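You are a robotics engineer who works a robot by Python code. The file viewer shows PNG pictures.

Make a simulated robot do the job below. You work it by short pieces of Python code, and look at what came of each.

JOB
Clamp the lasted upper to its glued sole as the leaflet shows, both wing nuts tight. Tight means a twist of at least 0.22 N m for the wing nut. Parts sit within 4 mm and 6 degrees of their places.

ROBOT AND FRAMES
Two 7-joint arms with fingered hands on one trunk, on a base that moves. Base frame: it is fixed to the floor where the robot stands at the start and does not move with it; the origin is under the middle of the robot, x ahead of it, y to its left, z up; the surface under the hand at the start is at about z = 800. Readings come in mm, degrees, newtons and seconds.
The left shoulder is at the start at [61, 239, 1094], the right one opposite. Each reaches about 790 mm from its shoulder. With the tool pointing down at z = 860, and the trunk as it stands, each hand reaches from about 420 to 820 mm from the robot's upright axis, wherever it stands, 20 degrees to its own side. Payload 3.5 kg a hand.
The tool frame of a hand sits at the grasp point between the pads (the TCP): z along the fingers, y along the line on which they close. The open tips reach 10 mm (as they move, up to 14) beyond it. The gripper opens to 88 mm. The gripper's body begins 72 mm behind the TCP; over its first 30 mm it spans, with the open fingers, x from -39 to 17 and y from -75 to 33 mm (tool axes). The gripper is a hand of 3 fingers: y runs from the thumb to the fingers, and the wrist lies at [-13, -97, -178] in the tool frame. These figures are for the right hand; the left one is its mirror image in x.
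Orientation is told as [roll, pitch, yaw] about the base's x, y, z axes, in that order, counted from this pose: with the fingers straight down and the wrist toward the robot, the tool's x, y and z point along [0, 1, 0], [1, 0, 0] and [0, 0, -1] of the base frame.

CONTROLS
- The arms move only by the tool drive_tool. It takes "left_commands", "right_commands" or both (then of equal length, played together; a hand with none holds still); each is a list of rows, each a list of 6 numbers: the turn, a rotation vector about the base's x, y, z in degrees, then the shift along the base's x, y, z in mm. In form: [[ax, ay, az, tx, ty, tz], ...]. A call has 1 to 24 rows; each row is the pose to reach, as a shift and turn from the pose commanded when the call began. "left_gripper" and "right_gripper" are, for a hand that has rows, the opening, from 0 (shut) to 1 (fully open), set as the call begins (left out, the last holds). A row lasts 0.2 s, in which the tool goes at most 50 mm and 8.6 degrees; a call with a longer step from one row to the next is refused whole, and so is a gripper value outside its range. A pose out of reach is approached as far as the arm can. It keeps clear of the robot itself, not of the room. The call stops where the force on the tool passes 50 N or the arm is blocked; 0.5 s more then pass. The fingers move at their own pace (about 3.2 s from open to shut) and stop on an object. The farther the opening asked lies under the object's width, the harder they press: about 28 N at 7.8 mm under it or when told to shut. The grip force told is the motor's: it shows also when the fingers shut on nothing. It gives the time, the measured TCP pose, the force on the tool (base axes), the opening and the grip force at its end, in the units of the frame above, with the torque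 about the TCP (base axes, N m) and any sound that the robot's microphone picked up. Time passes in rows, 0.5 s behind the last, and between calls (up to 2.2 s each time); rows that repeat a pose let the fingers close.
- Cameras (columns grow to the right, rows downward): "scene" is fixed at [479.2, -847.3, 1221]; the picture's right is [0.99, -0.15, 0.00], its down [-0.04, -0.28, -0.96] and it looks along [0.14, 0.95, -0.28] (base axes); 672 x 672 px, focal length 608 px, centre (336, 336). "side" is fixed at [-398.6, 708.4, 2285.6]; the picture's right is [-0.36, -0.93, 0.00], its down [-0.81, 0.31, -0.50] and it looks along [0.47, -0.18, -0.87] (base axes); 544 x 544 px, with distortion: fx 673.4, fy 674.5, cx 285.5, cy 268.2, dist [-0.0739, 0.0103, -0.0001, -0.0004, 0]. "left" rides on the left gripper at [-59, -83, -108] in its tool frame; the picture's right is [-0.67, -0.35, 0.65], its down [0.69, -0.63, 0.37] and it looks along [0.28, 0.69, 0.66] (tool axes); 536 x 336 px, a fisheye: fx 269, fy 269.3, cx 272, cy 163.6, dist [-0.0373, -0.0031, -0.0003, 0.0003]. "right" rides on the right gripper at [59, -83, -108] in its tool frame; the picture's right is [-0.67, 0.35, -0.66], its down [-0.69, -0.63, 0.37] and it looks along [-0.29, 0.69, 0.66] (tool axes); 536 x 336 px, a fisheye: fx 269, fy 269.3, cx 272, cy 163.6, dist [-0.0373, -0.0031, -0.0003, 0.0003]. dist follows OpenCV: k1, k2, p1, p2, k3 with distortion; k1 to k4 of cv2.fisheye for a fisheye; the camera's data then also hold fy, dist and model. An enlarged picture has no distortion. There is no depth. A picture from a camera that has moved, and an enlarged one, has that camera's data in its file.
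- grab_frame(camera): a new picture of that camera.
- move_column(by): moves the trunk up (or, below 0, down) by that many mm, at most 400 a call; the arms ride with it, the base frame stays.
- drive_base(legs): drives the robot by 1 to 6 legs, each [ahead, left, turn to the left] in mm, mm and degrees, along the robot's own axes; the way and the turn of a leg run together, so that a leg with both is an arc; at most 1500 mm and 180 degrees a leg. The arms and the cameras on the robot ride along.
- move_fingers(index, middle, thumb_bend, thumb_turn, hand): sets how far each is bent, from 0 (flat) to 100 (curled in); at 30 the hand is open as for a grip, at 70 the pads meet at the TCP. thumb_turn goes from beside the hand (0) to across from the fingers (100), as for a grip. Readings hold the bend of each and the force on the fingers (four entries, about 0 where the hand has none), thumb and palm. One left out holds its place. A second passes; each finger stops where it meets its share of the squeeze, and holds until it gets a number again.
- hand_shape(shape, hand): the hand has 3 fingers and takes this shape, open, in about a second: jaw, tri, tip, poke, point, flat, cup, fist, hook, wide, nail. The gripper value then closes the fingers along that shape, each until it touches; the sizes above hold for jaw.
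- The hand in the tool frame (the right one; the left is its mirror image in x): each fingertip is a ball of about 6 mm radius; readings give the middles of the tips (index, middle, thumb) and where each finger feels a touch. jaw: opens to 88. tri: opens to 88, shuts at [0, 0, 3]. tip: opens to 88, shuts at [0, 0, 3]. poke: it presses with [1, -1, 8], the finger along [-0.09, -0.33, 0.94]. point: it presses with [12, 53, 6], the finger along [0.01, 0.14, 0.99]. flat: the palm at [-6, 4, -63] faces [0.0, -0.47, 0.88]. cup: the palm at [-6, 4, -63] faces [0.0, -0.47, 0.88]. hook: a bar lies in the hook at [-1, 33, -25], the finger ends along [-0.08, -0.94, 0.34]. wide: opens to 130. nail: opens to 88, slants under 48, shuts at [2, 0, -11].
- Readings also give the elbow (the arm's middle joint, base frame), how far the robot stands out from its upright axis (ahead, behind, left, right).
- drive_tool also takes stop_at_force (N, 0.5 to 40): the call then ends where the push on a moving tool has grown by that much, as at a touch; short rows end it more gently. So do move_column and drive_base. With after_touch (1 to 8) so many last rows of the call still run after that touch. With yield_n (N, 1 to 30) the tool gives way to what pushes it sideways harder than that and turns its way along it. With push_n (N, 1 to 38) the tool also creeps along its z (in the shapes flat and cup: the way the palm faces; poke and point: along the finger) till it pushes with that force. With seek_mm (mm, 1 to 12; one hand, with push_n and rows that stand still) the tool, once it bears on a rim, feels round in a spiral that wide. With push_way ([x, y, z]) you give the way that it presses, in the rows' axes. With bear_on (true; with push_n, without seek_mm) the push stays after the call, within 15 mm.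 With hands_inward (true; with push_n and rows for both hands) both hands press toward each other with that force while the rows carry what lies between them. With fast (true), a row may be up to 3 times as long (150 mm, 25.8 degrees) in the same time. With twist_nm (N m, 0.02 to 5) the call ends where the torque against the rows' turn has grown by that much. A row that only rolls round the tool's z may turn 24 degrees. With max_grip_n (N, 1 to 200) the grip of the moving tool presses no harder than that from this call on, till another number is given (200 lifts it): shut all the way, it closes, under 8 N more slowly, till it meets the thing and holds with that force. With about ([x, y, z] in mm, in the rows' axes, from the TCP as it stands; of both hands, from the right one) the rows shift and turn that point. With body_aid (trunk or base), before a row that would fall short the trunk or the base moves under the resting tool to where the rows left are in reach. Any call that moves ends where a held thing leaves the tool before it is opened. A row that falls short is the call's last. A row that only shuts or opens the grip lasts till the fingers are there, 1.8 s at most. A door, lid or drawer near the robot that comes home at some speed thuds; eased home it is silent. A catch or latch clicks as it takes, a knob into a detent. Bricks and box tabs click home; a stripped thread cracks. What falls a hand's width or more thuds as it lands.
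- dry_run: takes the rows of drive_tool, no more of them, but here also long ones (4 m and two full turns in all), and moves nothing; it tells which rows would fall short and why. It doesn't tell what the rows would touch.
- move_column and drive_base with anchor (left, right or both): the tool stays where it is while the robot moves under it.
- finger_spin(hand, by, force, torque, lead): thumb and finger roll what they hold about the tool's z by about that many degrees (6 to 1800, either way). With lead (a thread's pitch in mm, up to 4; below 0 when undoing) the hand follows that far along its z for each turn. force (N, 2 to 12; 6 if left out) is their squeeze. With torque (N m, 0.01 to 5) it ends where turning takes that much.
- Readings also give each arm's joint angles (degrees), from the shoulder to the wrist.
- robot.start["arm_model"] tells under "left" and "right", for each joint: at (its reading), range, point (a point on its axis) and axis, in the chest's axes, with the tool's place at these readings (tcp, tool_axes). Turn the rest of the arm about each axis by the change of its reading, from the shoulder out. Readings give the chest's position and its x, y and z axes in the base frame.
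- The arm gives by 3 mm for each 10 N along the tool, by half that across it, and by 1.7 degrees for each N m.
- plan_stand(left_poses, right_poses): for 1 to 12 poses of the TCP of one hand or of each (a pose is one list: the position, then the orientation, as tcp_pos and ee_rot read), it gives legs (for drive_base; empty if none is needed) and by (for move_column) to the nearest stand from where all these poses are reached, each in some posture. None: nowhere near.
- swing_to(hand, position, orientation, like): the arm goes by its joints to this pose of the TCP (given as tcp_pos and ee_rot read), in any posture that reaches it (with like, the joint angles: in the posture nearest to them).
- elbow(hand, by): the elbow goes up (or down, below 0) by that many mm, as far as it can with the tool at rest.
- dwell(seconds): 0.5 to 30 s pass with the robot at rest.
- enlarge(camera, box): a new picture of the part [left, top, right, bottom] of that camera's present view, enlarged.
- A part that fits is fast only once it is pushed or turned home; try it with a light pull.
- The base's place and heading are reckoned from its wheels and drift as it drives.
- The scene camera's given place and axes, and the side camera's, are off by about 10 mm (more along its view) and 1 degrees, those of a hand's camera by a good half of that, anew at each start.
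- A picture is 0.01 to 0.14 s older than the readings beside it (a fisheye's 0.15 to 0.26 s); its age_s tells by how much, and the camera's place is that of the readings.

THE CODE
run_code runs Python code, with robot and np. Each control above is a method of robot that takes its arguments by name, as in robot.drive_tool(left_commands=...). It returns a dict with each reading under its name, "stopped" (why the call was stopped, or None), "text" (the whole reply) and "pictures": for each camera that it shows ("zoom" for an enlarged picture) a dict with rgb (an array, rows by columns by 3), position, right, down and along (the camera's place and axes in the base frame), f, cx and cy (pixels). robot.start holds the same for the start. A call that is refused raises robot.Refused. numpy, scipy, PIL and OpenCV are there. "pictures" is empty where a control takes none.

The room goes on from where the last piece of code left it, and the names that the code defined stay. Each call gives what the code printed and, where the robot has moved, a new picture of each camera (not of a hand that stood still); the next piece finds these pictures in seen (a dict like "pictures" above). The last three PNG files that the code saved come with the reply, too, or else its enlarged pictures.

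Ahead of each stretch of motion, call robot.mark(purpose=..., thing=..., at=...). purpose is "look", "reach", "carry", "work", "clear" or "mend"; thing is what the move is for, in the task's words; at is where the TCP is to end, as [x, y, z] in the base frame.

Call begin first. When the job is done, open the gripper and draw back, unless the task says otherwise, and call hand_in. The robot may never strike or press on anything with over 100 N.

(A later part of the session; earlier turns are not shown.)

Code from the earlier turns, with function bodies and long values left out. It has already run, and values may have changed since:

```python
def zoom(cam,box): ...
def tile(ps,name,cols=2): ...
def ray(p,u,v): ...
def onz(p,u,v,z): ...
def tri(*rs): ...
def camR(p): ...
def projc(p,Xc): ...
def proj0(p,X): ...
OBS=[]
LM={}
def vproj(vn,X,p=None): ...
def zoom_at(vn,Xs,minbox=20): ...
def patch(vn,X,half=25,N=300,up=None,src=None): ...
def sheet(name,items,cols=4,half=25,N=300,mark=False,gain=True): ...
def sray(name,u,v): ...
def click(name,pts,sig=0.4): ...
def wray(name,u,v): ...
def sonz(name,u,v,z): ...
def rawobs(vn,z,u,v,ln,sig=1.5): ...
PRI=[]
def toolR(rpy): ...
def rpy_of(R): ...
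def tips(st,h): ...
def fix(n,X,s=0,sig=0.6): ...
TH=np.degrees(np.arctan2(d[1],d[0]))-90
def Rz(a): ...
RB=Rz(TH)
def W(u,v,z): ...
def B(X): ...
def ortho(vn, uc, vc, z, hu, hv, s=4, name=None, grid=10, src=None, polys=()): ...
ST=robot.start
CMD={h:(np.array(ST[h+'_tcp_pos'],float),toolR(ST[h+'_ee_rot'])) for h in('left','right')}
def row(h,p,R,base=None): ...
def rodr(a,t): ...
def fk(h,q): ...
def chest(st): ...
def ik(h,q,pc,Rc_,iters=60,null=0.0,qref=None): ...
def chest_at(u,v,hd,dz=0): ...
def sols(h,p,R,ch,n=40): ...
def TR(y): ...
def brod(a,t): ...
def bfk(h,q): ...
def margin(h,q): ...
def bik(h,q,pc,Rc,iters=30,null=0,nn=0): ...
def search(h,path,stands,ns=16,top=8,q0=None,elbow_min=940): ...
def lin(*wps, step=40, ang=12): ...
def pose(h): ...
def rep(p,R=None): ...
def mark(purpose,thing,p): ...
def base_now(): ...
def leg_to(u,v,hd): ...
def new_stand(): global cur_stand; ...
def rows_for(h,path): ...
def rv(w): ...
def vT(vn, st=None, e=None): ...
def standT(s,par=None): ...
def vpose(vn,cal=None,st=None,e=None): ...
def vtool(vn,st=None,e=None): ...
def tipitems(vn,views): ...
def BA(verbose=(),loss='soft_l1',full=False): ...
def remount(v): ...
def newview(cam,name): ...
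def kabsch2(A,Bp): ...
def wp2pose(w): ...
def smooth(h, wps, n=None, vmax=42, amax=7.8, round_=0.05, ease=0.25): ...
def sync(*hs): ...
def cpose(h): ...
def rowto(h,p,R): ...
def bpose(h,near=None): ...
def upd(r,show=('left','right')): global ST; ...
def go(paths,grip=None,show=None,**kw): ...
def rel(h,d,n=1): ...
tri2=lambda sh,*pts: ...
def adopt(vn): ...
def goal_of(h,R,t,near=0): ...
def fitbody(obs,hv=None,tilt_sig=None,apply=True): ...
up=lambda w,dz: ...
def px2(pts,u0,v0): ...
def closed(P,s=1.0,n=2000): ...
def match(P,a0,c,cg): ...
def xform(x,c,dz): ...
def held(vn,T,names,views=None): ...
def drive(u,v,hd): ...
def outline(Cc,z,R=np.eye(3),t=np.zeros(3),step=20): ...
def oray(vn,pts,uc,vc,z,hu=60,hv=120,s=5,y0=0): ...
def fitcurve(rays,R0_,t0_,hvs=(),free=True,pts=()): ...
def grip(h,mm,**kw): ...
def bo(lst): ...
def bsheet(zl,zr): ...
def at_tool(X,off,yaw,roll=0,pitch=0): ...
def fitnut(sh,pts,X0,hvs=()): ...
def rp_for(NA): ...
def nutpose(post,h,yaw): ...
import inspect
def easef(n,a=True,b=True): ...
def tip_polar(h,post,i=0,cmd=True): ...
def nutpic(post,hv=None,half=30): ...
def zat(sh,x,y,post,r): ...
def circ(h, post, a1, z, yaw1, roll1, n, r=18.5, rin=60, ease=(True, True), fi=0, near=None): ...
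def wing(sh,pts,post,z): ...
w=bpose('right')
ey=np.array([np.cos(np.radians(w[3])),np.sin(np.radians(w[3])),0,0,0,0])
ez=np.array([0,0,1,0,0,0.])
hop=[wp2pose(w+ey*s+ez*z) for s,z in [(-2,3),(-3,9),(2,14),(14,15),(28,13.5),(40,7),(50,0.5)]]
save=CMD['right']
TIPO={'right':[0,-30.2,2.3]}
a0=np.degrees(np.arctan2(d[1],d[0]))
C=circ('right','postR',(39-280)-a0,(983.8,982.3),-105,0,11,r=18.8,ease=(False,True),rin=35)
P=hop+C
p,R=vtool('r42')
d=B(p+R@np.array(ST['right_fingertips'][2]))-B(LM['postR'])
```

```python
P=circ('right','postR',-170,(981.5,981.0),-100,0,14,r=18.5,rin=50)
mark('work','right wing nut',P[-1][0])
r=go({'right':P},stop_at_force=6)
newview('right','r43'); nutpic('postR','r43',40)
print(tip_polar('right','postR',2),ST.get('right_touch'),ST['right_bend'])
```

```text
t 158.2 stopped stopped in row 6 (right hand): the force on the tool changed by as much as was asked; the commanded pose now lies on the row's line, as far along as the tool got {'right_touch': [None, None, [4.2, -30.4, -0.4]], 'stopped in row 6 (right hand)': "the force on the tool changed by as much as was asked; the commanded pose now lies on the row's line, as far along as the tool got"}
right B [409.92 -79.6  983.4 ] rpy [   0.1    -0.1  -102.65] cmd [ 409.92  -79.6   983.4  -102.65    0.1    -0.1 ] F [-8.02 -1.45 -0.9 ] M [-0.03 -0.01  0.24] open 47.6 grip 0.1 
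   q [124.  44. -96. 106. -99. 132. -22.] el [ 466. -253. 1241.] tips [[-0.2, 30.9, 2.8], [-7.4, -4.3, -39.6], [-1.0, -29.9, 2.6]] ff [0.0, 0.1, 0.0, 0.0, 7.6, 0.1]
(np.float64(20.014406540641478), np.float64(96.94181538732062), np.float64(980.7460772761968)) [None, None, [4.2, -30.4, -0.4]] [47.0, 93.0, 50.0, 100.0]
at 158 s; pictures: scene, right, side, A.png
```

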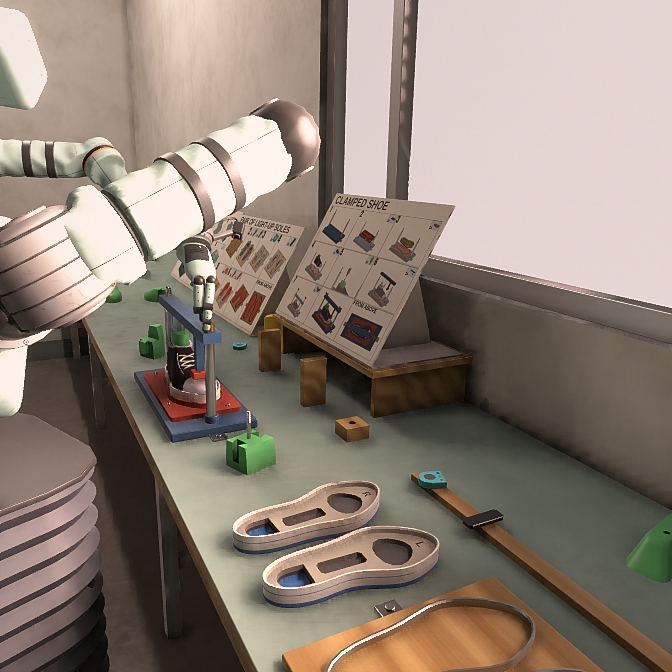

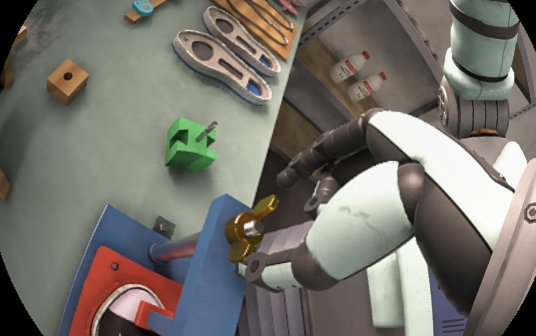

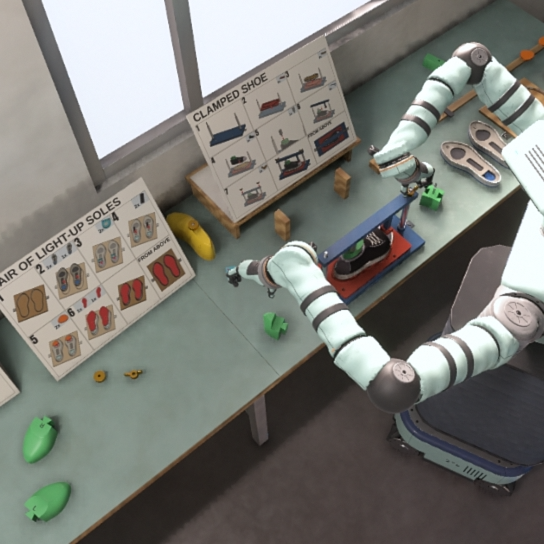

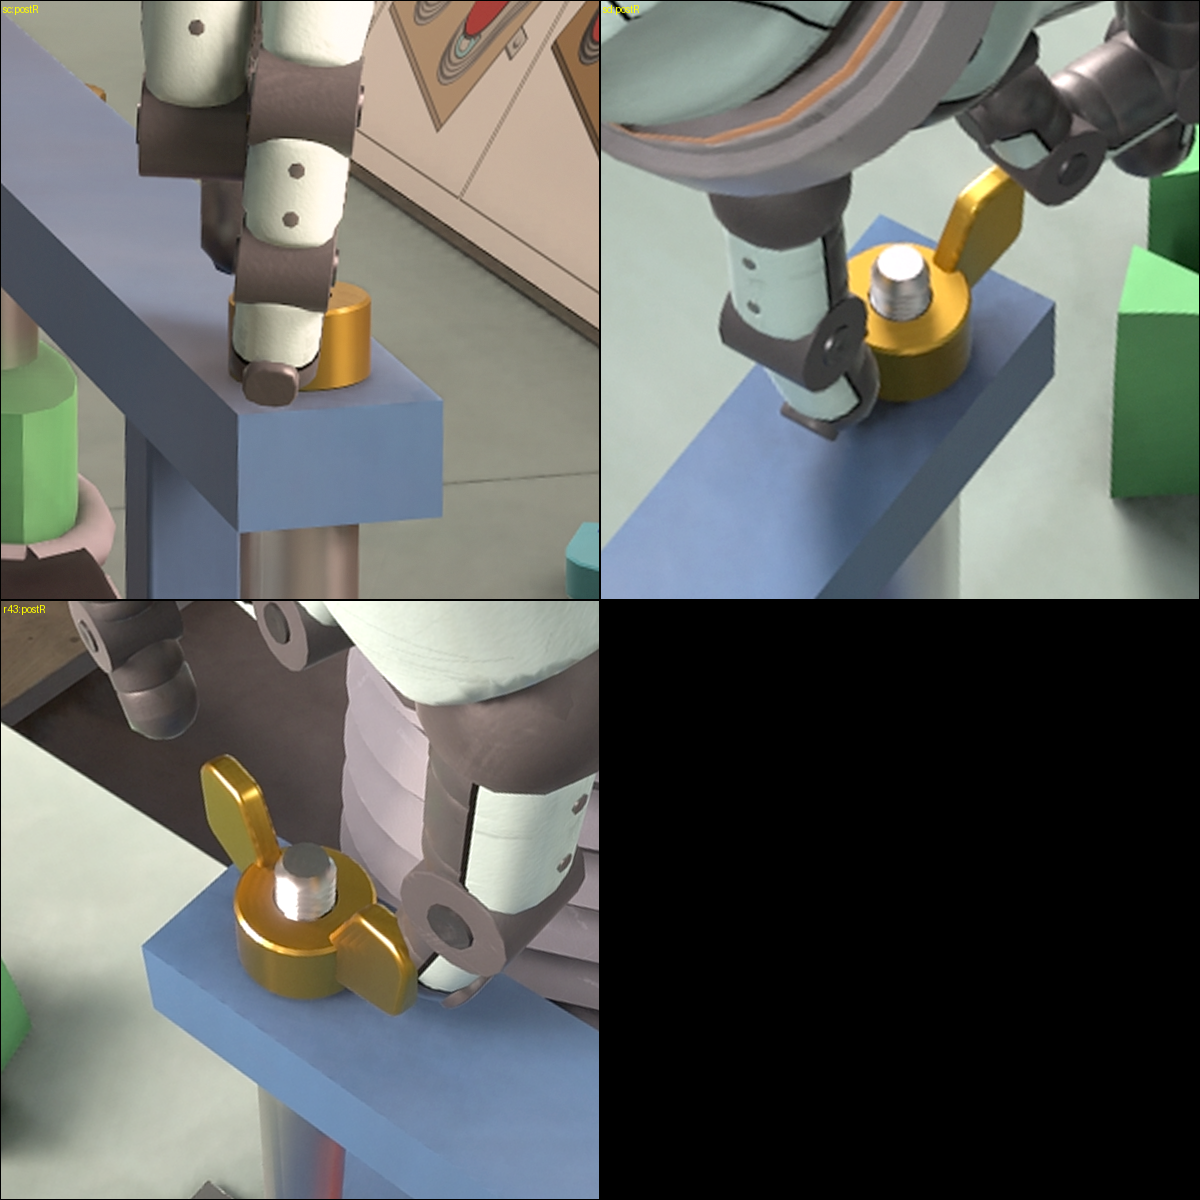

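```python
click('A',[(306,861,'postR'),(143,944,'bRf')],0.3)
BA(['postR','bRf'])
p,R=vtool('r43'); print(B(p),rpy_of(RB.T@R),bpose('right'))
print(wing('A',[(391,922),(224,773)],'postR',987.2))
def torque(h,post,vn=None,fi=2):
    p,R=vtool(vn) if vn else pose(h)
    F=np.array(ST[h+'_ft_force']); M=np.array(ST[h+'_moment']); a=(p-LM[post])/1000
    t1=M[2]+np.cross(a,F)[2]; tc=ST[h+'_touch'][fi]
    if tc is None: print('torque from wrist',round(t1,3),'no touch'); return
    c=(p+R@np.array(tc)-LM[post])/1000; d=B(p+R@np.array(ST[h+'_fingertips'][fi])-LM[post])
    print('torque: wrist',round(t1,3),'lever x force',round(np.cross(c,F)[2],3),'contact r',round(np.hypot(*c[:2])*1000,1),'angle',round(np.degrees(np.arctan2(B(c)[1],B(c)[0]))),'z',round(c[2]*1000+LM[post][2],1),'ball r',round(np.hypot(*d[:2]),1),'angle',round(np.degrees(np.arctan2(d[1],d[0]))))
torque('right','postR','r43')
```

```text
cost 59.0 obs 159 bad [('sc', 'L1m', 1.4), ('sc', 'l2t', 1.9), ('sd', 'bRn', 0.7)]
stand 2 [-2.46  0.6 ] -0.52
r42 err [-0.   -0.   -0.02] [ 0.13  0.35 -1.  ]
r43 err [0. 0. 0.] [ 0.46 -0.4  -0.01]
postR [417.91 -70.07 985.33] sc:0.1 sd:0.1 l0:0.0 r0:0.1 r2:0.0 r39:0.0 r42:0.3 r43:0.1
bRf [432.34 -87.7  967.24] sc:0.1 sd:0.4 r40:0.0 r42:0.5 r43:0.1
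[410.41 -80.08 983.39] [   0.1    -0.1  -102.65] [ 409.95  -79.67  983.4  -102.65    0.1    -0.1 ]
(np.float64(78.96206706758178), [array([ 2.41, 15.04,  1.87]), array([ -3.88, -17.19,   1.87])])
torque: wrist 0.171 lever x force 0.146 contact r 19.0 angle 80 z 983.7 ball r 19.5 angle 96
at 158 s; pictures: none, as the robot has not moved
```

```python
CMD['right']=rep(*wp2pose([411.5,-79.9,983.4,-102.65,0.1,-0.1]))
P=circ('right','postR',-54,(981.0,981.0),-102.65,0,18,r=19,rin=30,ease=(False,False))
mark('work','right wing nut',P[-1][0])
r=go({'right':P},stop_at_force=7)
newview('right','r44'); nutpic('postR','r44',40)
torque('right','postR'); print(ST['right_bend'],[l for l in r['text'].split('\n') if 'sound' in l or 'hear' in l])
```

```text
t 160.4 stopped stopped in row 9 (right hand): the force on the tool changed by as much as was asked; the commanded pose now lies on the row's line, as far along as the tool got {'right_touch': [None, None, [3.7, -31.2, 0.0]], 'stopped in row 9 (right hand)': "the force on the tool changed by as much as was asked; the commanded pose now lies on the row's line, as far along as the tool got"}
right B [414.31 -80.27 983.3 ] rpy [  -0.1    -0.3  -101.95] cmd [ 414.31  -80.27  983.3  -101.95   -0.1    -0.3 ] F [-12.42  -1.62  -0.7 ] M [0.01 0.02 0.36] open 48.5 grip 0.0 
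   q [125.  44. -97. 106. -99. 132. -23.] el [ 465. -256. 1243.] tips [[-0.2, 30.9, 2.8], [-7.4, -4.3, -39.6], [1.6, -30.8, 1.9]] ff [0.0, 0.1, 0.0, 0.1, 11.4, 0.0]
torque: wrist 0.239 lever x force 0.232 contact r 20.6 angle 72 z 983.1 ball r 20.1 angle 78
[47.0, 93.0, 50.0, 99.0] []
at 160 s; pictures: scene, side, A.png
```

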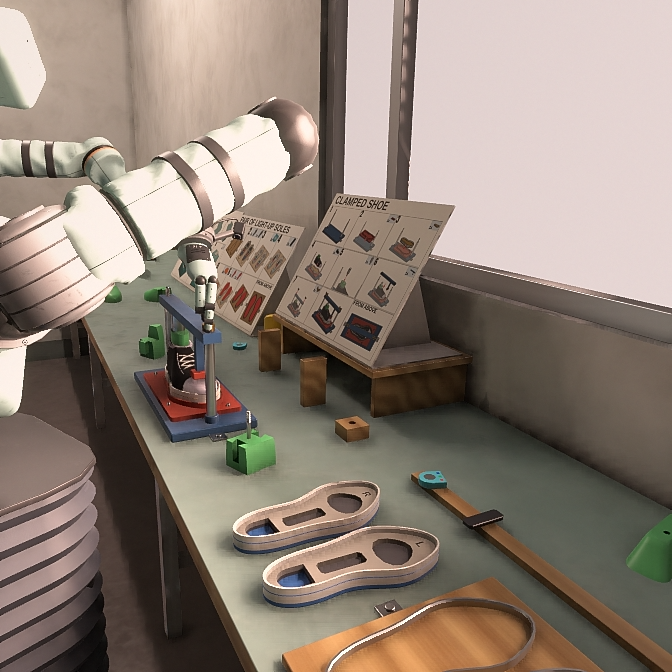

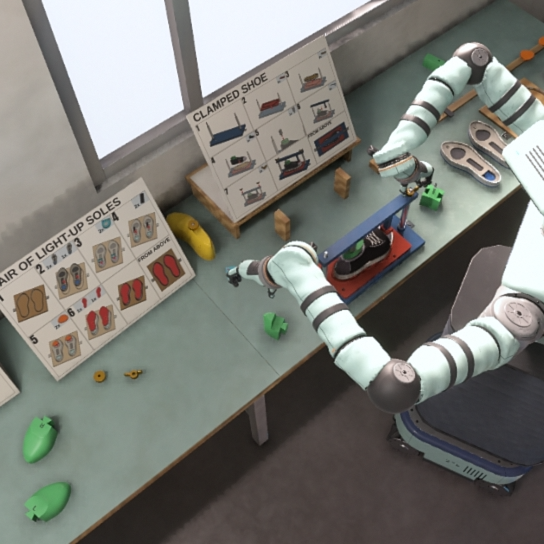

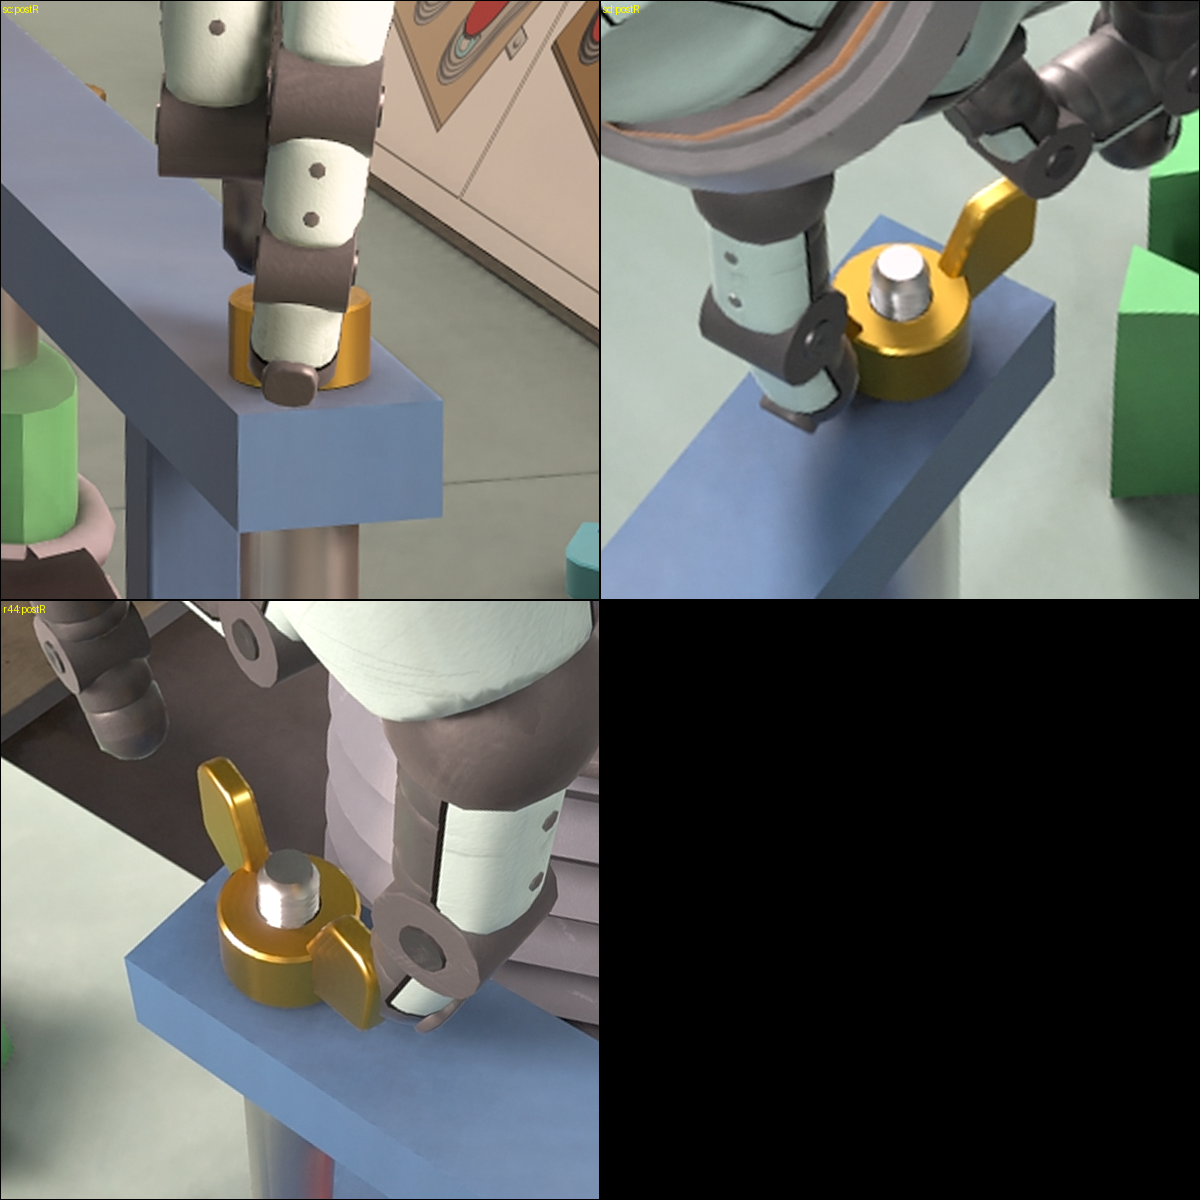

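```python
P=rel('right',(5.0*np.cos(np.radians(-25)),5.0*np.sin(np.radians(-25)),0),5)
mark('work','right wing nut',P[-1][0])
r=go({'right':P},stop_at_force=6.5)
newview('right','r45'); nutpic('postR','r45',40)
torque('right','postR'); print(ST['right_bend'],[l for l in r['text'].split('\n') if 'sound' in l or 'hear' in l])
```

```text
t 161.6 stopped None {'right_touch': [None, None, [2.6, -31.6, 0.0]]}
right B [415.16 -81.75 983.3 ] rpy [  -0.2     0.1  -101.95] cmd [ 418.84  -82.39  983.3  -101.95   -0.1    -0.3 ] F [-17.33  -0.23  -0.5 ] M [-0.03  0.01  0.5 ] open 50.1 grip 0.1 
   q [125.  44. -97. 105. -99. 132. -24.] el [ 465. -258. 1246.] tips [[-0.2, 30.9, 2.8], [-7.4, -4.3, -39.6], [-1.5, -31.5, 3.1]] ff [0.0, 0.0, 0.0, 0.0, 15.5, 0.0]
torque: wrist 0.298 lever x force 0.323 contact r 19.7 angle 71 z 983.3 ball r 19.6 angle 83
[47.0, 93.0, 47.0, 99.0] []
at 162 s; pictures: scene, side, A.png
```

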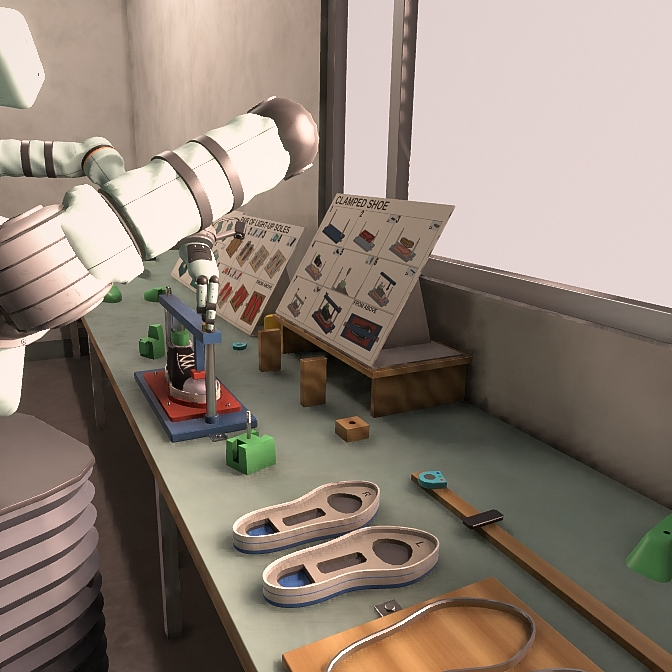

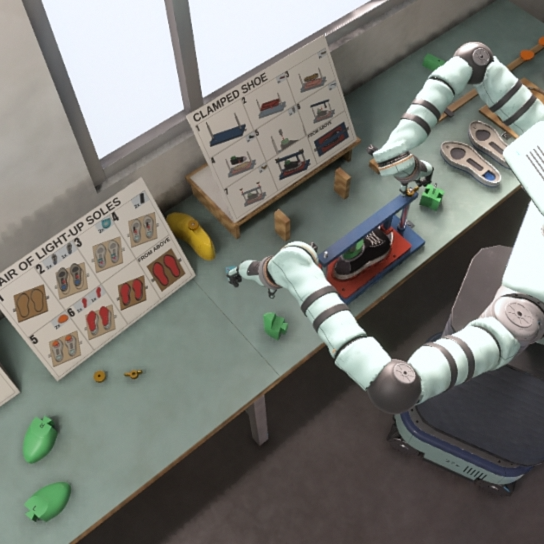

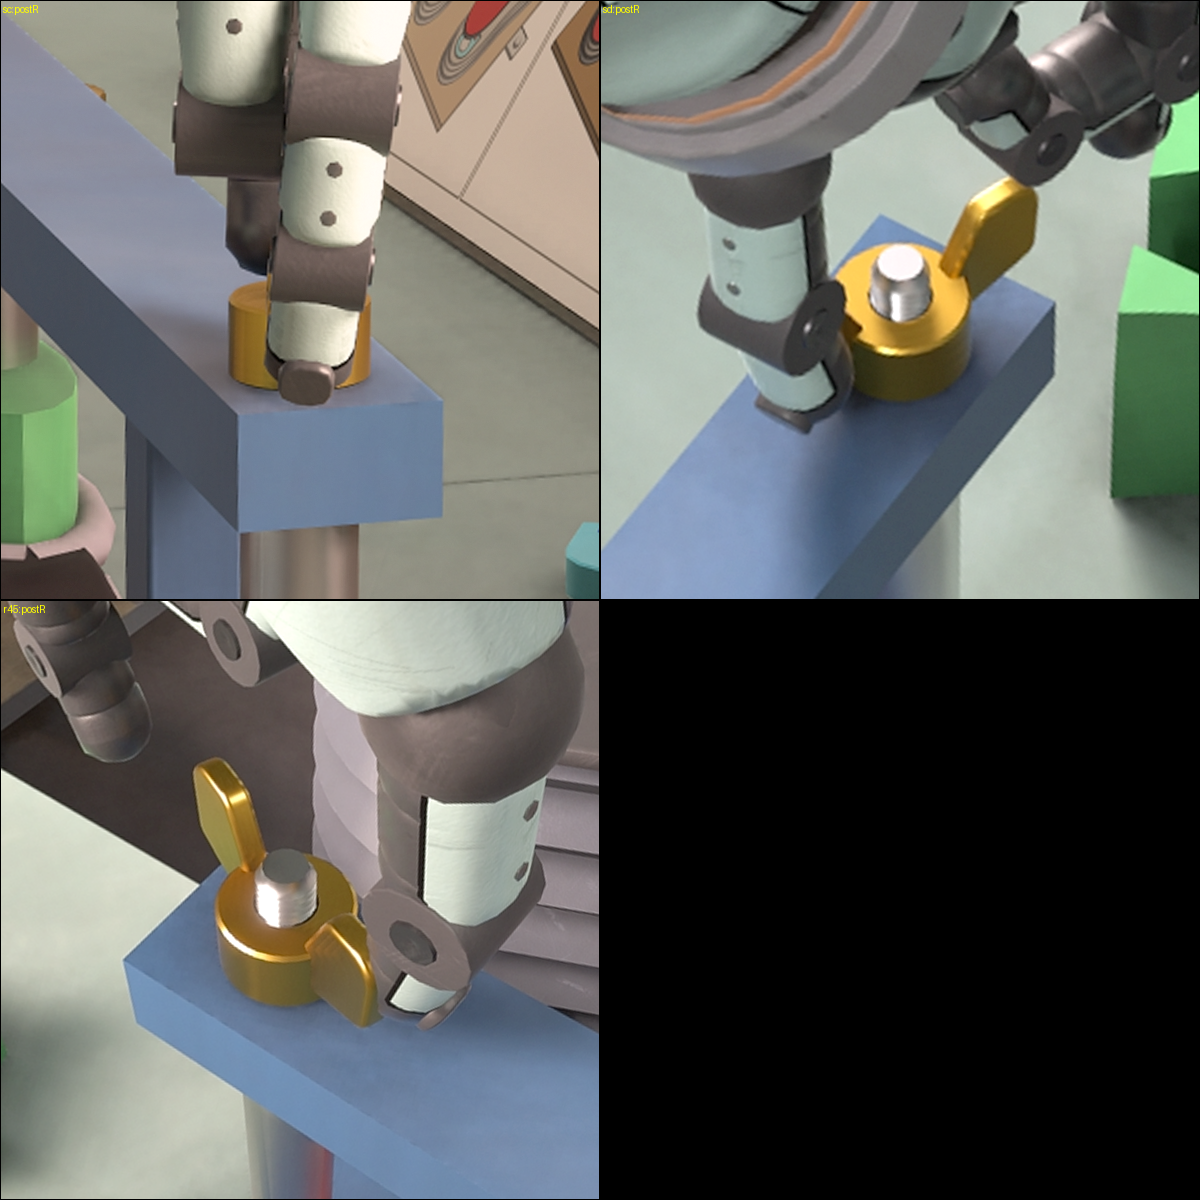

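```python
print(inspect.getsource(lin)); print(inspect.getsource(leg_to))
def ride(w,s0,s1):
    a=np.radians(s1[2]-s0[2]); Rz=np.array([[np.cos(a),-np.sin(a)],[np.sin(a),np.cos(a)]]); w=np.array(w,float).copy()
    w[:2]=np.array(s1[:2])+Rz@(w[:2]-np.array(s0[:2])); w[3]+=s1[2]-s0[2]; return w
s0=base_now(); qn=np.array(ST['left_joint angles'])
for s in [(-30,210,0),(-30,260,0),(-20,180,10),(0,140,23.6),(0,200,23.6),(0,100,23.6),(-20,240,10)]:
    w0=ride(bpose('left'),s0,s)
    path=lin([tuple(w0[:4]),(537,693,880,152),(537,693,810,152),(537,693,900,152),(470,450,1030,152),(418,206,1030,152),(418,206,980,152),(418,206,980,40)])
    print(w0.round()); o=search('left',path,[s],q0=qn,ns=6)
```

```text
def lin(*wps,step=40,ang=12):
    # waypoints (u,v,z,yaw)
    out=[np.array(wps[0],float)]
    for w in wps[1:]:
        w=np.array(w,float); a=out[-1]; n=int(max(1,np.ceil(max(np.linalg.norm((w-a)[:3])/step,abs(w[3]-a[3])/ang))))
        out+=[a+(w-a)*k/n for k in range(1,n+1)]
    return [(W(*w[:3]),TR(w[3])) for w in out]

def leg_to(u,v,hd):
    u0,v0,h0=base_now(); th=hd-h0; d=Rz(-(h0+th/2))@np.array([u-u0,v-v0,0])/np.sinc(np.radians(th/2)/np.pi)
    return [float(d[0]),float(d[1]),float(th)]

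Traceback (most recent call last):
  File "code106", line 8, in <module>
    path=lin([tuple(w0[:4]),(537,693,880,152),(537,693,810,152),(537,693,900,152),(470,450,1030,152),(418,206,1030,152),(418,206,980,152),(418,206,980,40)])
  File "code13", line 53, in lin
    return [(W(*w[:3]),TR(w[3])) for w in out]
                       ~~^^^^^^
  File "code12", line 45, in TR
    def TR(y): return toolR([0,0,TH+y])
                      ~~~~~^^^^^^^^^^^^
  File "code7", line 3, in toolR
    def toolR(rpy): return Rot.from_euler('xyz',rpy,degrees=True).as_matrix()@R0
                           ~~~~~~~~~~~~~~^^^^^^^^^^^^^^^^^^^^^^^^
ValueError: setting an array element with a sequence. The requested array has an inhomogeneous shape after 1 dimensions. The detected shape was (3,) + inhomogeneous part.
at 162 s; pictures: none, as the robot has not moved
```

```python
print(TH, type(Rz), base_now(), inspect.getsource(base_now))
print(lin((1,2,3,4),(1,2,30,4))[0])
```

```text
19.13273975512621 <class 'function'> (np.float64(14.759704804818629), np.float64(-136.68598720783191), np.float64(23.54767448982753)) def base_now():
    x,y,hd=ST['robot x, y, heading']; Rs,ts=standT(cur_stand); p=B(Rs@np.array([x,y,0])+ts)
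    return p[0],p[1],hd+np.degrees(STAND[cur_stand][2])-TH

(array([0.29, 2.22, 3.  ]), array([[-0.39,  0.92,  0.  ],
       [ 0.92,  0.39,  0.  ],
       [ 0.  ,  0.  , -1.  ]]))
at 162 s; pictures: none, as the robot has not moved
```

```python
for s in [(-30,210,0),(-30,260,0),(-20,180,10),(0,140,23.6),(0,200,23.6),(10,80,23.6),(-20,240,10)]:
    w0=ride(bpose('left'),s0,s)
    path=lin(tuple(w0[:4]),(537,693,880,152),(537,693,810,152),(537,693,900,152),(470,450,1030,152),(418,206,1030,152),(418,206,980,152),(418,206,980,40))
    print(w0.round()); o=search('left',path,[s],q0=qn,ns=6)
    if o:
        Q=np.array(o[0][2]); E=np.array(o[0][3]); print('   ',Q.min(0).round(),Q.max(0).round(),E.min(0).round(),E.max(0).round())
```

```text
[ 565.  535. 1035.    1.    0.    0.]
none at step 15
[ 565.  585. 1035.    1.    0.    0.]
(-30, 260, 0) 11 [ 117.   86.  -98.   98. -112.   67. -156.] [ 214.  730. 1220.] -> [ 138.   20. -102.   96. -115.  106.  -77.] [ 307.  412. 1279.]
    [  91.    7. -116.   30. -136.   67. -156.] [138.  86. -98. 101. -90. 153. -22.] [ 214.  355. 1074.] [ 344.  730. 1279.]
[ 509.  604. 1035.   11.    0.    0.]
none at step 11
[ 415.  676. 1035.   25.    0.    0.]
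none at step 9
[ 415.  736. 1035.   25.    0.    0.]
none at step 9
[ 425.  616. 1035.   25.    0.    0.]
none at step 8
[ 509.  664. 1035.   11.    0.    0.]
none at step 12
at 162 s; pictures: none, as the robot has not moved
```

```python
import io,contextlib
res=[]
for s in [(u,v,hd) for u,hd in ((-25,0),(-10,-10),(-10,10),(5,-20)) for v in (260,310,360,420)]:
  for yp,ys,ye in ((135,135,20),(152,140,20),(-10,110,0)):
    w0=ride(bpose('left'),s0,s)
    path=lin(tuple(w0[:4]),(537,693,880,yp),(537,693,810,yp),(537,693,900,yp),(470,450,1030,(yp+ys)/2),(418,206,1030,ys),(418,206,980,ys),(418,206,980,ye))
    with contextlib.redirect_stdout(io.StringIO()): o=search('left',path,[s],q0=qn,ns=4)
    if o:
        Q=np.array(o[0][2]); E=np.array(o[0][3]); m=margin('left',Q[3:]).min()
        print(s,yp,round(m),w0[:4].round(),Q[3:].min(0).round(),Q[3:].max(0).round())
```

```text
(-25, 260, 0) 135 11 [ 570.  585. 1035.    1.] [  93.    8. -113.   52. -136.   83. -121.] [ 138.   82. -100.  106.  -94.  153.  -38.]
(-25, 260, 0) 152 11 [ 570.  585. 1035.    1.] [  91.    8. -115.   35. -136.   85. -120.] [ 138.   81. -100.  106.  -92.  153.  -34.]
(-25, 310, 0) -10 2 [ 570.  635. 1035.    1.] [  89.   -6. -118.   38. -138.   26. -164.] [ 140.   93.  -95.  121. -104.  162.  -70.]
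(-10, 260, -10) 135 15 [ 632.  477. 1035.   -9.] [  89.   24. -112.   73. -140.   85. -120.] [136.  87. -96. 118. -95. 149. -17.]
(-10, 260, -10) 152 15 [ 632.  477. 1035.   -9.] [  87.   24. -112.   62. -139.   85. -122.] [136.  86. -95. 118. -93. 149. -11.]
(-10, 310, -10) 135 16 [ 632.  527. 1035.   -9.] [  91.   14. -112.   60. -140.   87. -119.] [137.  86. -99. 108. -93. 148. -23.]
(-10, 310, -10) 152 16 [ 632.  527. 1035.   -9.] [  89.   14. -112.   60. -139.   86. -121.] [137.  85. -98. 108. -91. 148. -17.]
(-10, 310, -10) -10 8 [ 632.  527. 1035.   -9.] [  86.   15. -110.   65. -146.   20. -164.] [ 134.  113.  -88.  134. -106.  155.  -46.]
(-10, 360, -10) 135 1 [ 632.  577. 1035.   -9.] [  92.    0. -118.   38. -139.   87. -118.] [ 139.   84. -101.  106.  -91.  163.  -32.]
(-10, 360, -10) 152 2 [ 632.  577. 1035.   -9.] [  90.    0. -114.   38. -138.   87. -120.] [139.  83. -99. 105. -90. 162. -23.]
(-10, 360, -10) -10 3 [ 632.  577. 1035.   -9.] [  88.    1. -113.   44. -144.   29. -150.] [ 137.  109.  -94.  133. -104.  161.  -59.]
(5, 260, -20) 135 7 [ 675.  362. 1035.  -19.] [  87.   39. -112.   86. -145.   87. -122.] [135. 103. -89. 129. -94. 157.  -1.]
(5, 260, -20) 152 9 [ 675.  362. 1035.  -19.] [  84.   38. -113.   77. -144.   86. -123.] [136. 101. -88. 129. -92. 155.   5.]
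(5, 310, -20) 135 12 [ 675.  412. 1035.  -19.] [  88.   29. -113.   81. -144.   87. -121.] [136.  99. -91. 119. -93. 152.  -4.]
(5, 310, -20) 152 14 [ 675.  412. 1035.  -19.] [  85.   29. -113.   81. -143.   86. -122.] [136.  97. -89. 119. -91. 150.   2.]
(5, 310, -20) -10 0 [ 675.  412. 1035.  -19.] [  75.   30. -124.   84. -160.   15. -168.] [133. 132. -53. 144. -96. 160. -31.]
(5, 360, -20) 135 16 [ 675.  462. 1035.  -19.] [  89.   19. -113.   66. -142.   87. -119.] [137.  94. -93. 113. -92. 148. -10.]
(5, 360, -20) 152 18 [ 675.  462. 1035.  -19.] [  86.   19. -112.   66. -142.   87. -121.] [137.  93. -90. 111. -90. 146.  -4.]
(5, 360, -20) -10 0 [ 675.  462. 1035.  -19.] [  87.   20. -124.   69. -153.   24. -150.] [ 134.  128.  -73.  144. -109.  156.  -37.]
(5, 420, -20) 135 4 [ 675.  522. 1035.  -19.] [  90.    3. -114.   39. -141.   88. -118.] [138.  87. -96. 112. -90. 160. -17.]
(5, 420, -20) 152 7 [ 675.  522. 1035.  -19.] [  86.    3. -113.   40. -140.   88. -120.] [137.  87. -92. 110. -90. 157.  -7.]
(5, 420, -20) -10 0 [ 675.  522. 1035.  -19.] [  92.    3. -119.   42. -160.   36. -144.] [ 136.  123.  -87.  143. -102.  164.  -54.]
at 162 s; pictures: none, as the robot has not moved
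```

```python
S3=(-15,285,-8)
w=bpose('right')
PR=rel('right',(-12,2,0),2); save=CMD['right']; CMD['right']=PR[-1]; w=bpose('right')
PR=PR+smooth('right',[(w[0]-2,w[1],1030,w[3]),(515,-275,1110,-15)],n=17,round_=0.04); CMD['right']=save
wl=ride((545,675,990,110),S3,s0); print(wl)
PL=smooth('left',[tuple(wl)],n=19)
for p,R in PR[:7]: print(B(p),rpy_of(RB.T@R))
print(robot.dry_run(right_commands=rows_for('right',PR),left_commands=rows_for('left',PL))['text'][:300])
for h,P in (('right',PR),('left',PL)):
    o=search(h,[cpose(h)]+P,[tuple(s0)],q0=np.array(ST[h+'_joint angles']),ns=4)
    a=np.array(rows_for(h,P)); print(np.linalg.norm(np.diff(a,axis=0)[:,:3],axis=1).max(),np.linalg.norm(np.diff(a,axis=0)[:,3:],axis=1).max())
```

```text
[287.94 488.67 990.   141.55]
[412.84 -81.39 983.3 ] [  -0.1    -0.3  -101.95]
[406.84 -80.39 983.3 ] [  -0.1    -0.3  -101.95]
[404.81 -82.71 995.05] [  -0.07   -0.22 -102.4 ]
[ 404.81  -84.21 1016.16] [  -0.03   -0.09 -101.72]
[ 409.28  -92.89 1033.04] [ -0.    -0.01 -97.77]
[ 417.12 -106.49 1039.94] [ -0.    -0.   -91.59]
[ 425.31 -120.59 1045.81] [  0.     0.   -85.18]
every row is in reach
left fingertips at the last pose, as now bent (base frame): [[72.0, 577.0, 987.0], [68.0, 564.0, 987.0], [145.0, 546.0, 987.0]]
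right fingertips at the last pose, as now bent (base frame): [[610.0, -84.0, 1106.0], [577.0, -93.0, 1150.0], [549.0, -89.0, 1107.0]]
(np.float64(14.759704804818629), np.float64(-136.68598720783191), np.float64(23.54767448982753)) 11 [ 128.   43. -102.  104.  -95.  128.  -24.] [ 454. -253. 1258.] -> [ 151.  102. -107.  133. -134.  122. -131.] [ 352. -538. 1242.]
6.412329575636861 21.163329983962317
(np.float64(14.759704804818629), np.float64(-136.68598720783191), np.float64(23.54767448982753)) 16 [ 117.   86.  -98.   98. -112.   67. -156.] [  51.  391. 1220.] -> [ 122.   80. -117.   87. -136.  131.  -88.] [  77.  383. 1227.]
6.858801628735151 10.233357631031271
at 162 s; pictures: scene, side
```

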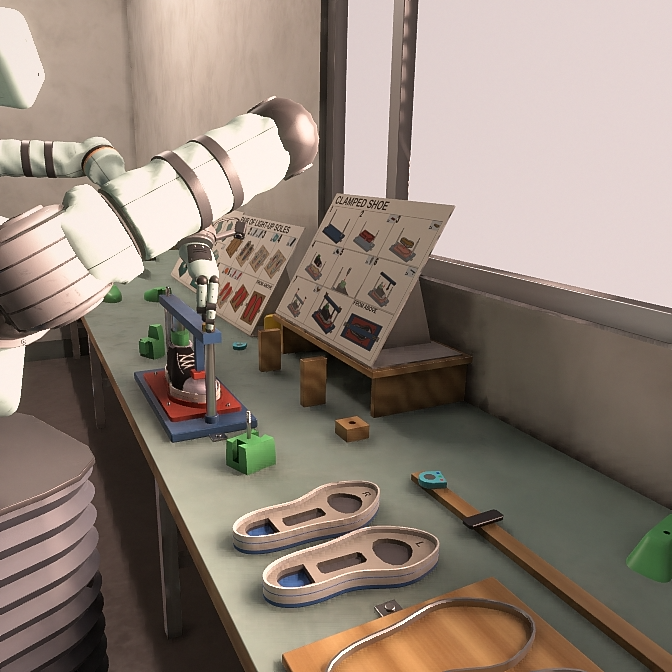

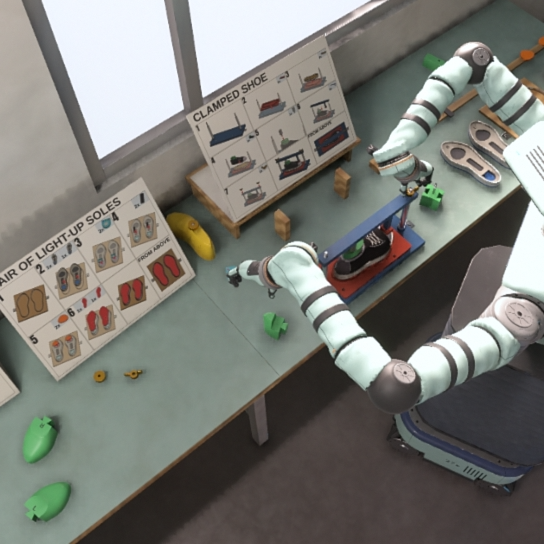

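```python
PR=rel('right',(-12,2,0),2); save=CMD['right']; CMD['right']=PR[-1]; w=bpose('right')
PR=PR+smooth('right',[(w[0]-2,w[1],1030,w[3]),(515,-280,1100,-40)],n=16,round_=0.04); CMD['right']=save
PL=smooth('left',[tuple(wl)],n=18)
mark('clear','right wing nut',PR[-1][0])
r=go({'right':PR,'left':PL},grip={'left':33/88})
nutpic('postR',None,30)
```

```text
t 166.3 stopped None {}
right B [ 516.41 -281.11 1099.5 ] rpy [  0.2    0.5  -41.45] cmd [ 515. -280. 1100.  -40.    0.    0.] F [ 0.43 -0.89  0.  ] M [ 0.06 -0.02 -0.02] open 49.6 grip 0.0 
   q [ 158.   93. -119.  129. -137.  135. -113.] el [ 367. -505. 1276.] tips [[-0.2, 30.9, 2.8], [-7.4, -4.3, -39.6], [0.7, -30.3, 2.7]] ff [0.0, 0.0, 0.0, 0.0, 0.0, 0.0]
left B [289.46 492.48 990.7 ] rpy [  0.5   -0.2  141.15] cmd [287.94 488.67 990.   141.55   0.     0.  ] F [ 0.6  -0.42  0.3 ] M [-0.03  0.01  0.  ] open 31.9 grip 0.1 
   q [ 120.   81. -113.   87. -140.  135.  -92.] el [  71.  385. 1219.] tips [[-4.6, 21.5, 3.3], [9.2, 22.7, 3.7], [0.3, -23.3, 2.8]] ff [0.1, 0.0, 0.0, 0.0, 0.0, 0.1]
at 166 s; pictures: scene, right, left, side, A.png
```

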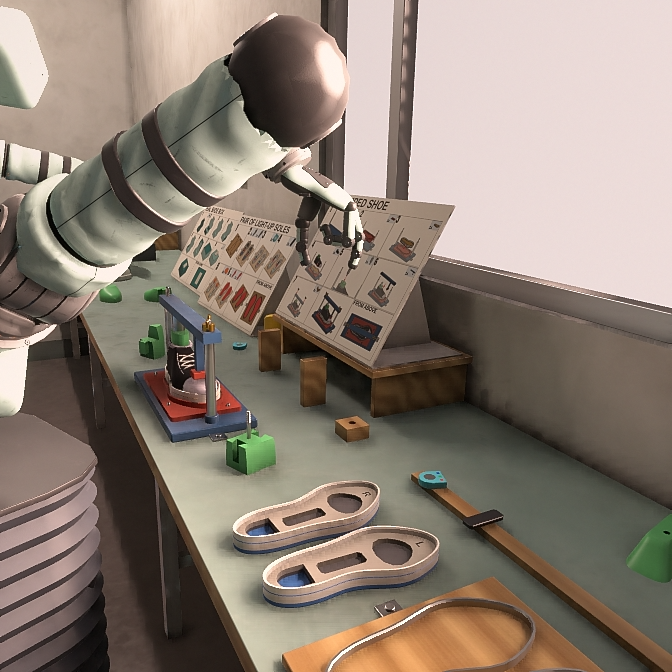

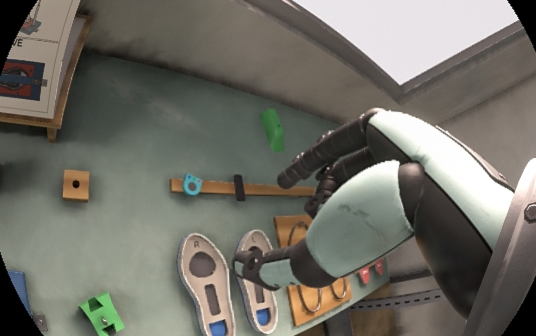

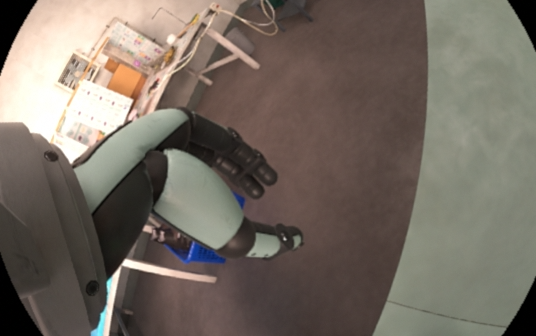

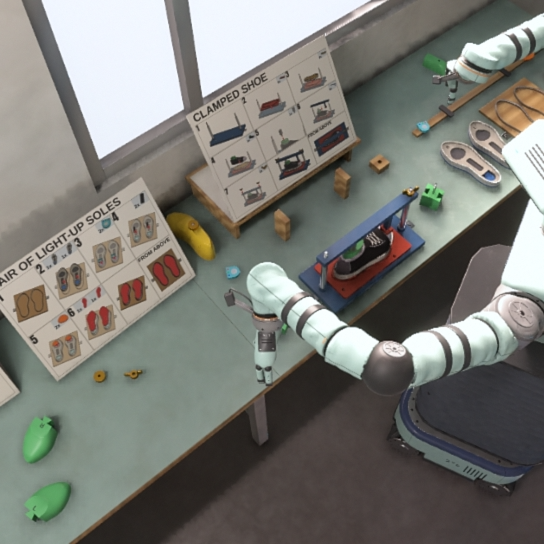

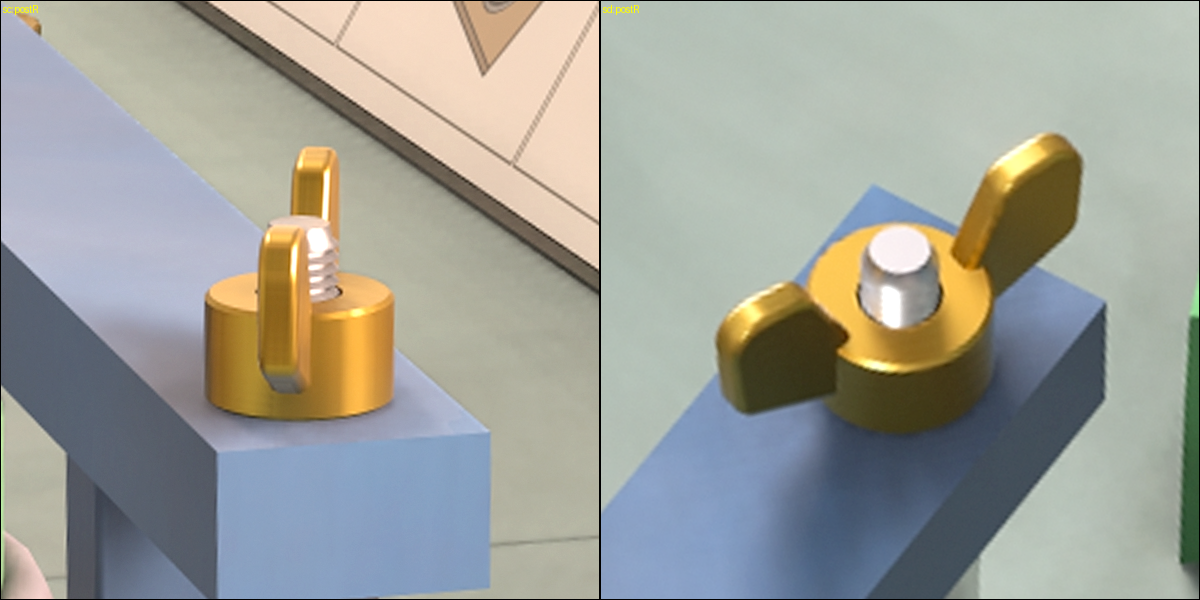

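```python
print(zat('A',300,419.5,'postR',9.45), wing('A',[(762,305),(1035,152)],'postR',987.1))
LM['nutL']=W(537.3,692.9,810.7)
o,d=vpose('sd')[1],None
sheet('A',[('sd','nutL'),('sd','knob',W(560,780,810)),('sd','postL'),('sc','postL')],half=40,N=600,cols=2,mark=False)
print([ (o['view'],o['lm']) for o in OBS if o['lm'] in('nutL','postL')])
```

```text
967.5097212589444 (np.float64(68.4956331994268), [array([ 6.97, 14.45,  1.77]), array([ -5.29, -16.67,   1.77])])
[('sc', 'postL'), ('sd', 'postL'), ('l0', 'postL'), ('l12', 'postL')]
at 166 s; pictures: A.png
```

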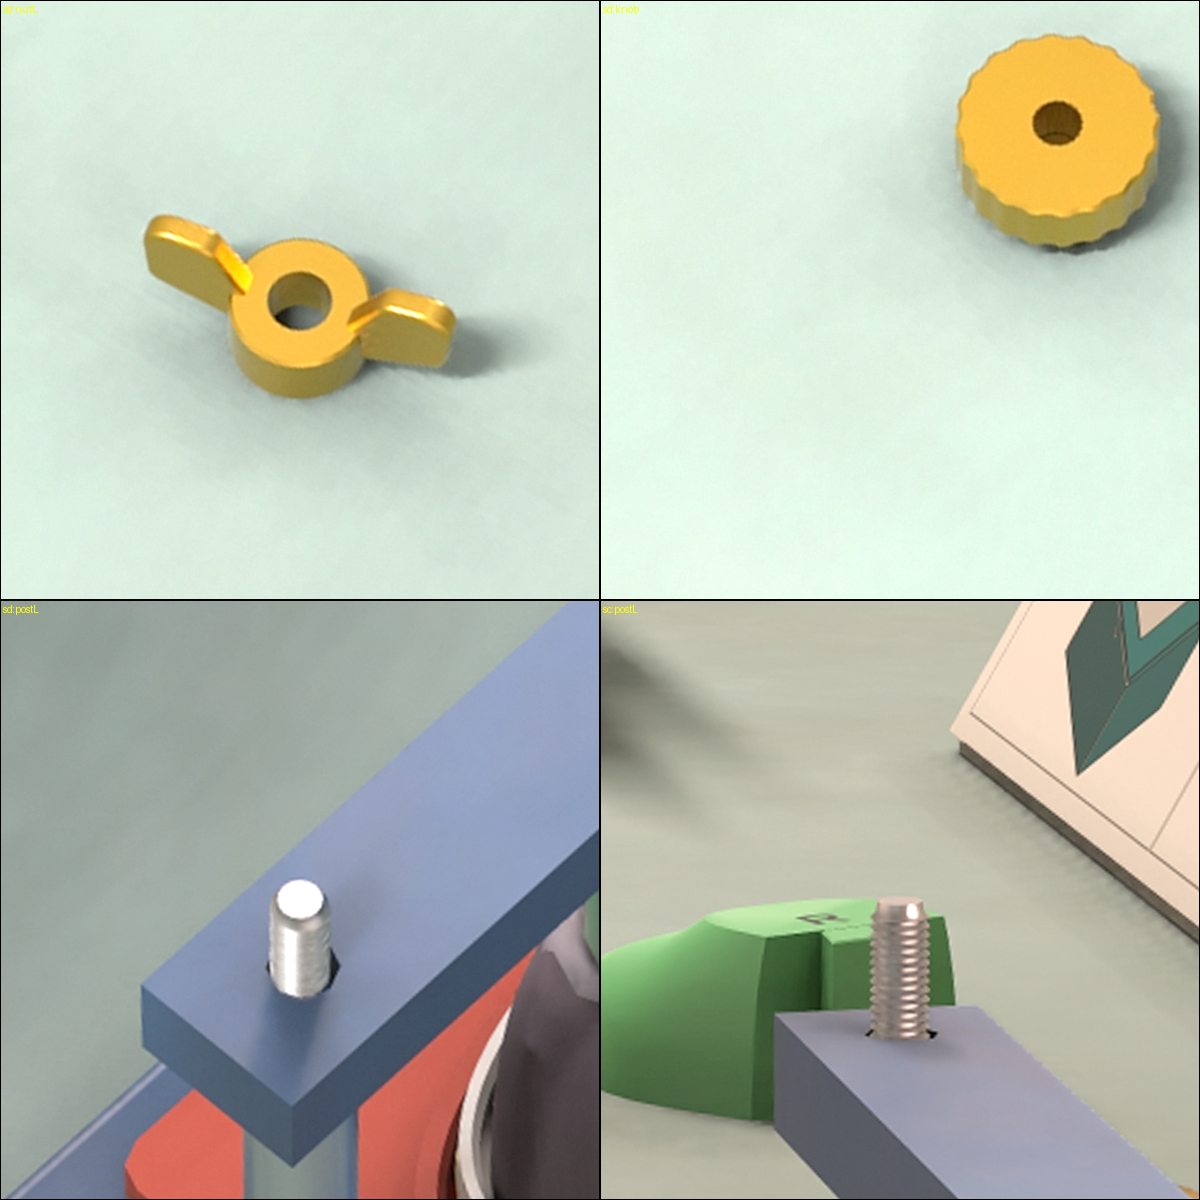

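```python
o,d=wray('A',1057,123); LM['knob']=o+d*(811-o[2])/d[2]
click('A',[(299,300,'nutL'),(1057,123,'knob'),(141,987,'bLf'),(977,1006,'bLf'),(293,1104,'bLn'),(776,1012,'bLn')],0.3)
PRI.append(lambda L,st:(L['nutL'][2]-811.2)/1.0)
BA(['nutL','knob','bLf','bLn'])
print(leg_to(*S3))
mark('reach','left wing nut',W(545,675,990))
drive(*S3)
newview('left','l22'); newview('right','r46')
sheet('A',[('l22','nutL'),('l22','knob'),('r46','postR'),('r46','bRf'),('r46','bRn')]+tipitems('l22',['sc','sd']),half=25,N=300,cols=4,mark=True)
```

```text
cost 59.1 obs 165 bad [('sc', 'L1m', 1.4), ('sc', 'l2t', 1.9)]
stand 2 [-2.46  0.6 ] -0.52
r42 err [-0.   -0.   -0.02] [ 0.13  0.35 -1.  ]
r43 err [0. 0. 0.] [ 0.46 -0.4  -0.01]
nutL [537.09 693.07 811.2 ] sd:0.0
knob [585.29 758.29 811.  ] sd:0.0
bLf [432.21 222.35 966.94] sd:0.1 sc:0.1
bLn [404.39 221.87 967.44] sd:0.0 sc:0.0
[27.862421527847854, 427.1229508663045, -31.547924005897627]
t 169.5 stopped None {}
left B [542.78 678.84 989.5 ] rpy [  0.6   -0.2  110.25] cmd [542.78 678.84 989.5  110.25   0.6   -0.2 ] F [-0.1  -0.28 -0.6 ] M [ 0.02 -0.04 -0.01] open 31.9 grip 0.1 
   q [ 120.   81. -113.   87. -140.  135.  -92.] el [ 294.  703. 1220.] tips [[-4.6, 21.5, 3.3], [9.2, 22.7, 3.7], [0.3, -23.3, 2.8]] ff [0.0, 0.0, 0.1, 0.0, 0.0, 0.0]
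right B [ 340.83  -99.59 1099.5 ] rpy [  0.2    0.4  -72.45] cmd [ 340.83  -99.59 1099.5   -72.45    0.2     0.4 ] F [-0.51  0.07 -0.3 ] M [0.04 0.02 0.03] open 49.6 grip 0.0 
   q [ 158.   93. -119.  129. -137.  135. -113.] el [  93. -214. 1272.] tips [[-0.2, 30.9, 2.8], [-7.4, -4.3, -39.6], [0.7, -30.3, 2.7]] ff [0.0, 0.0, 0.0, 0.0, 0.0, 0.0]
[-15.51 279.    -7.45]
at 169 s; pictures: scene, right, left, side, A.png
```

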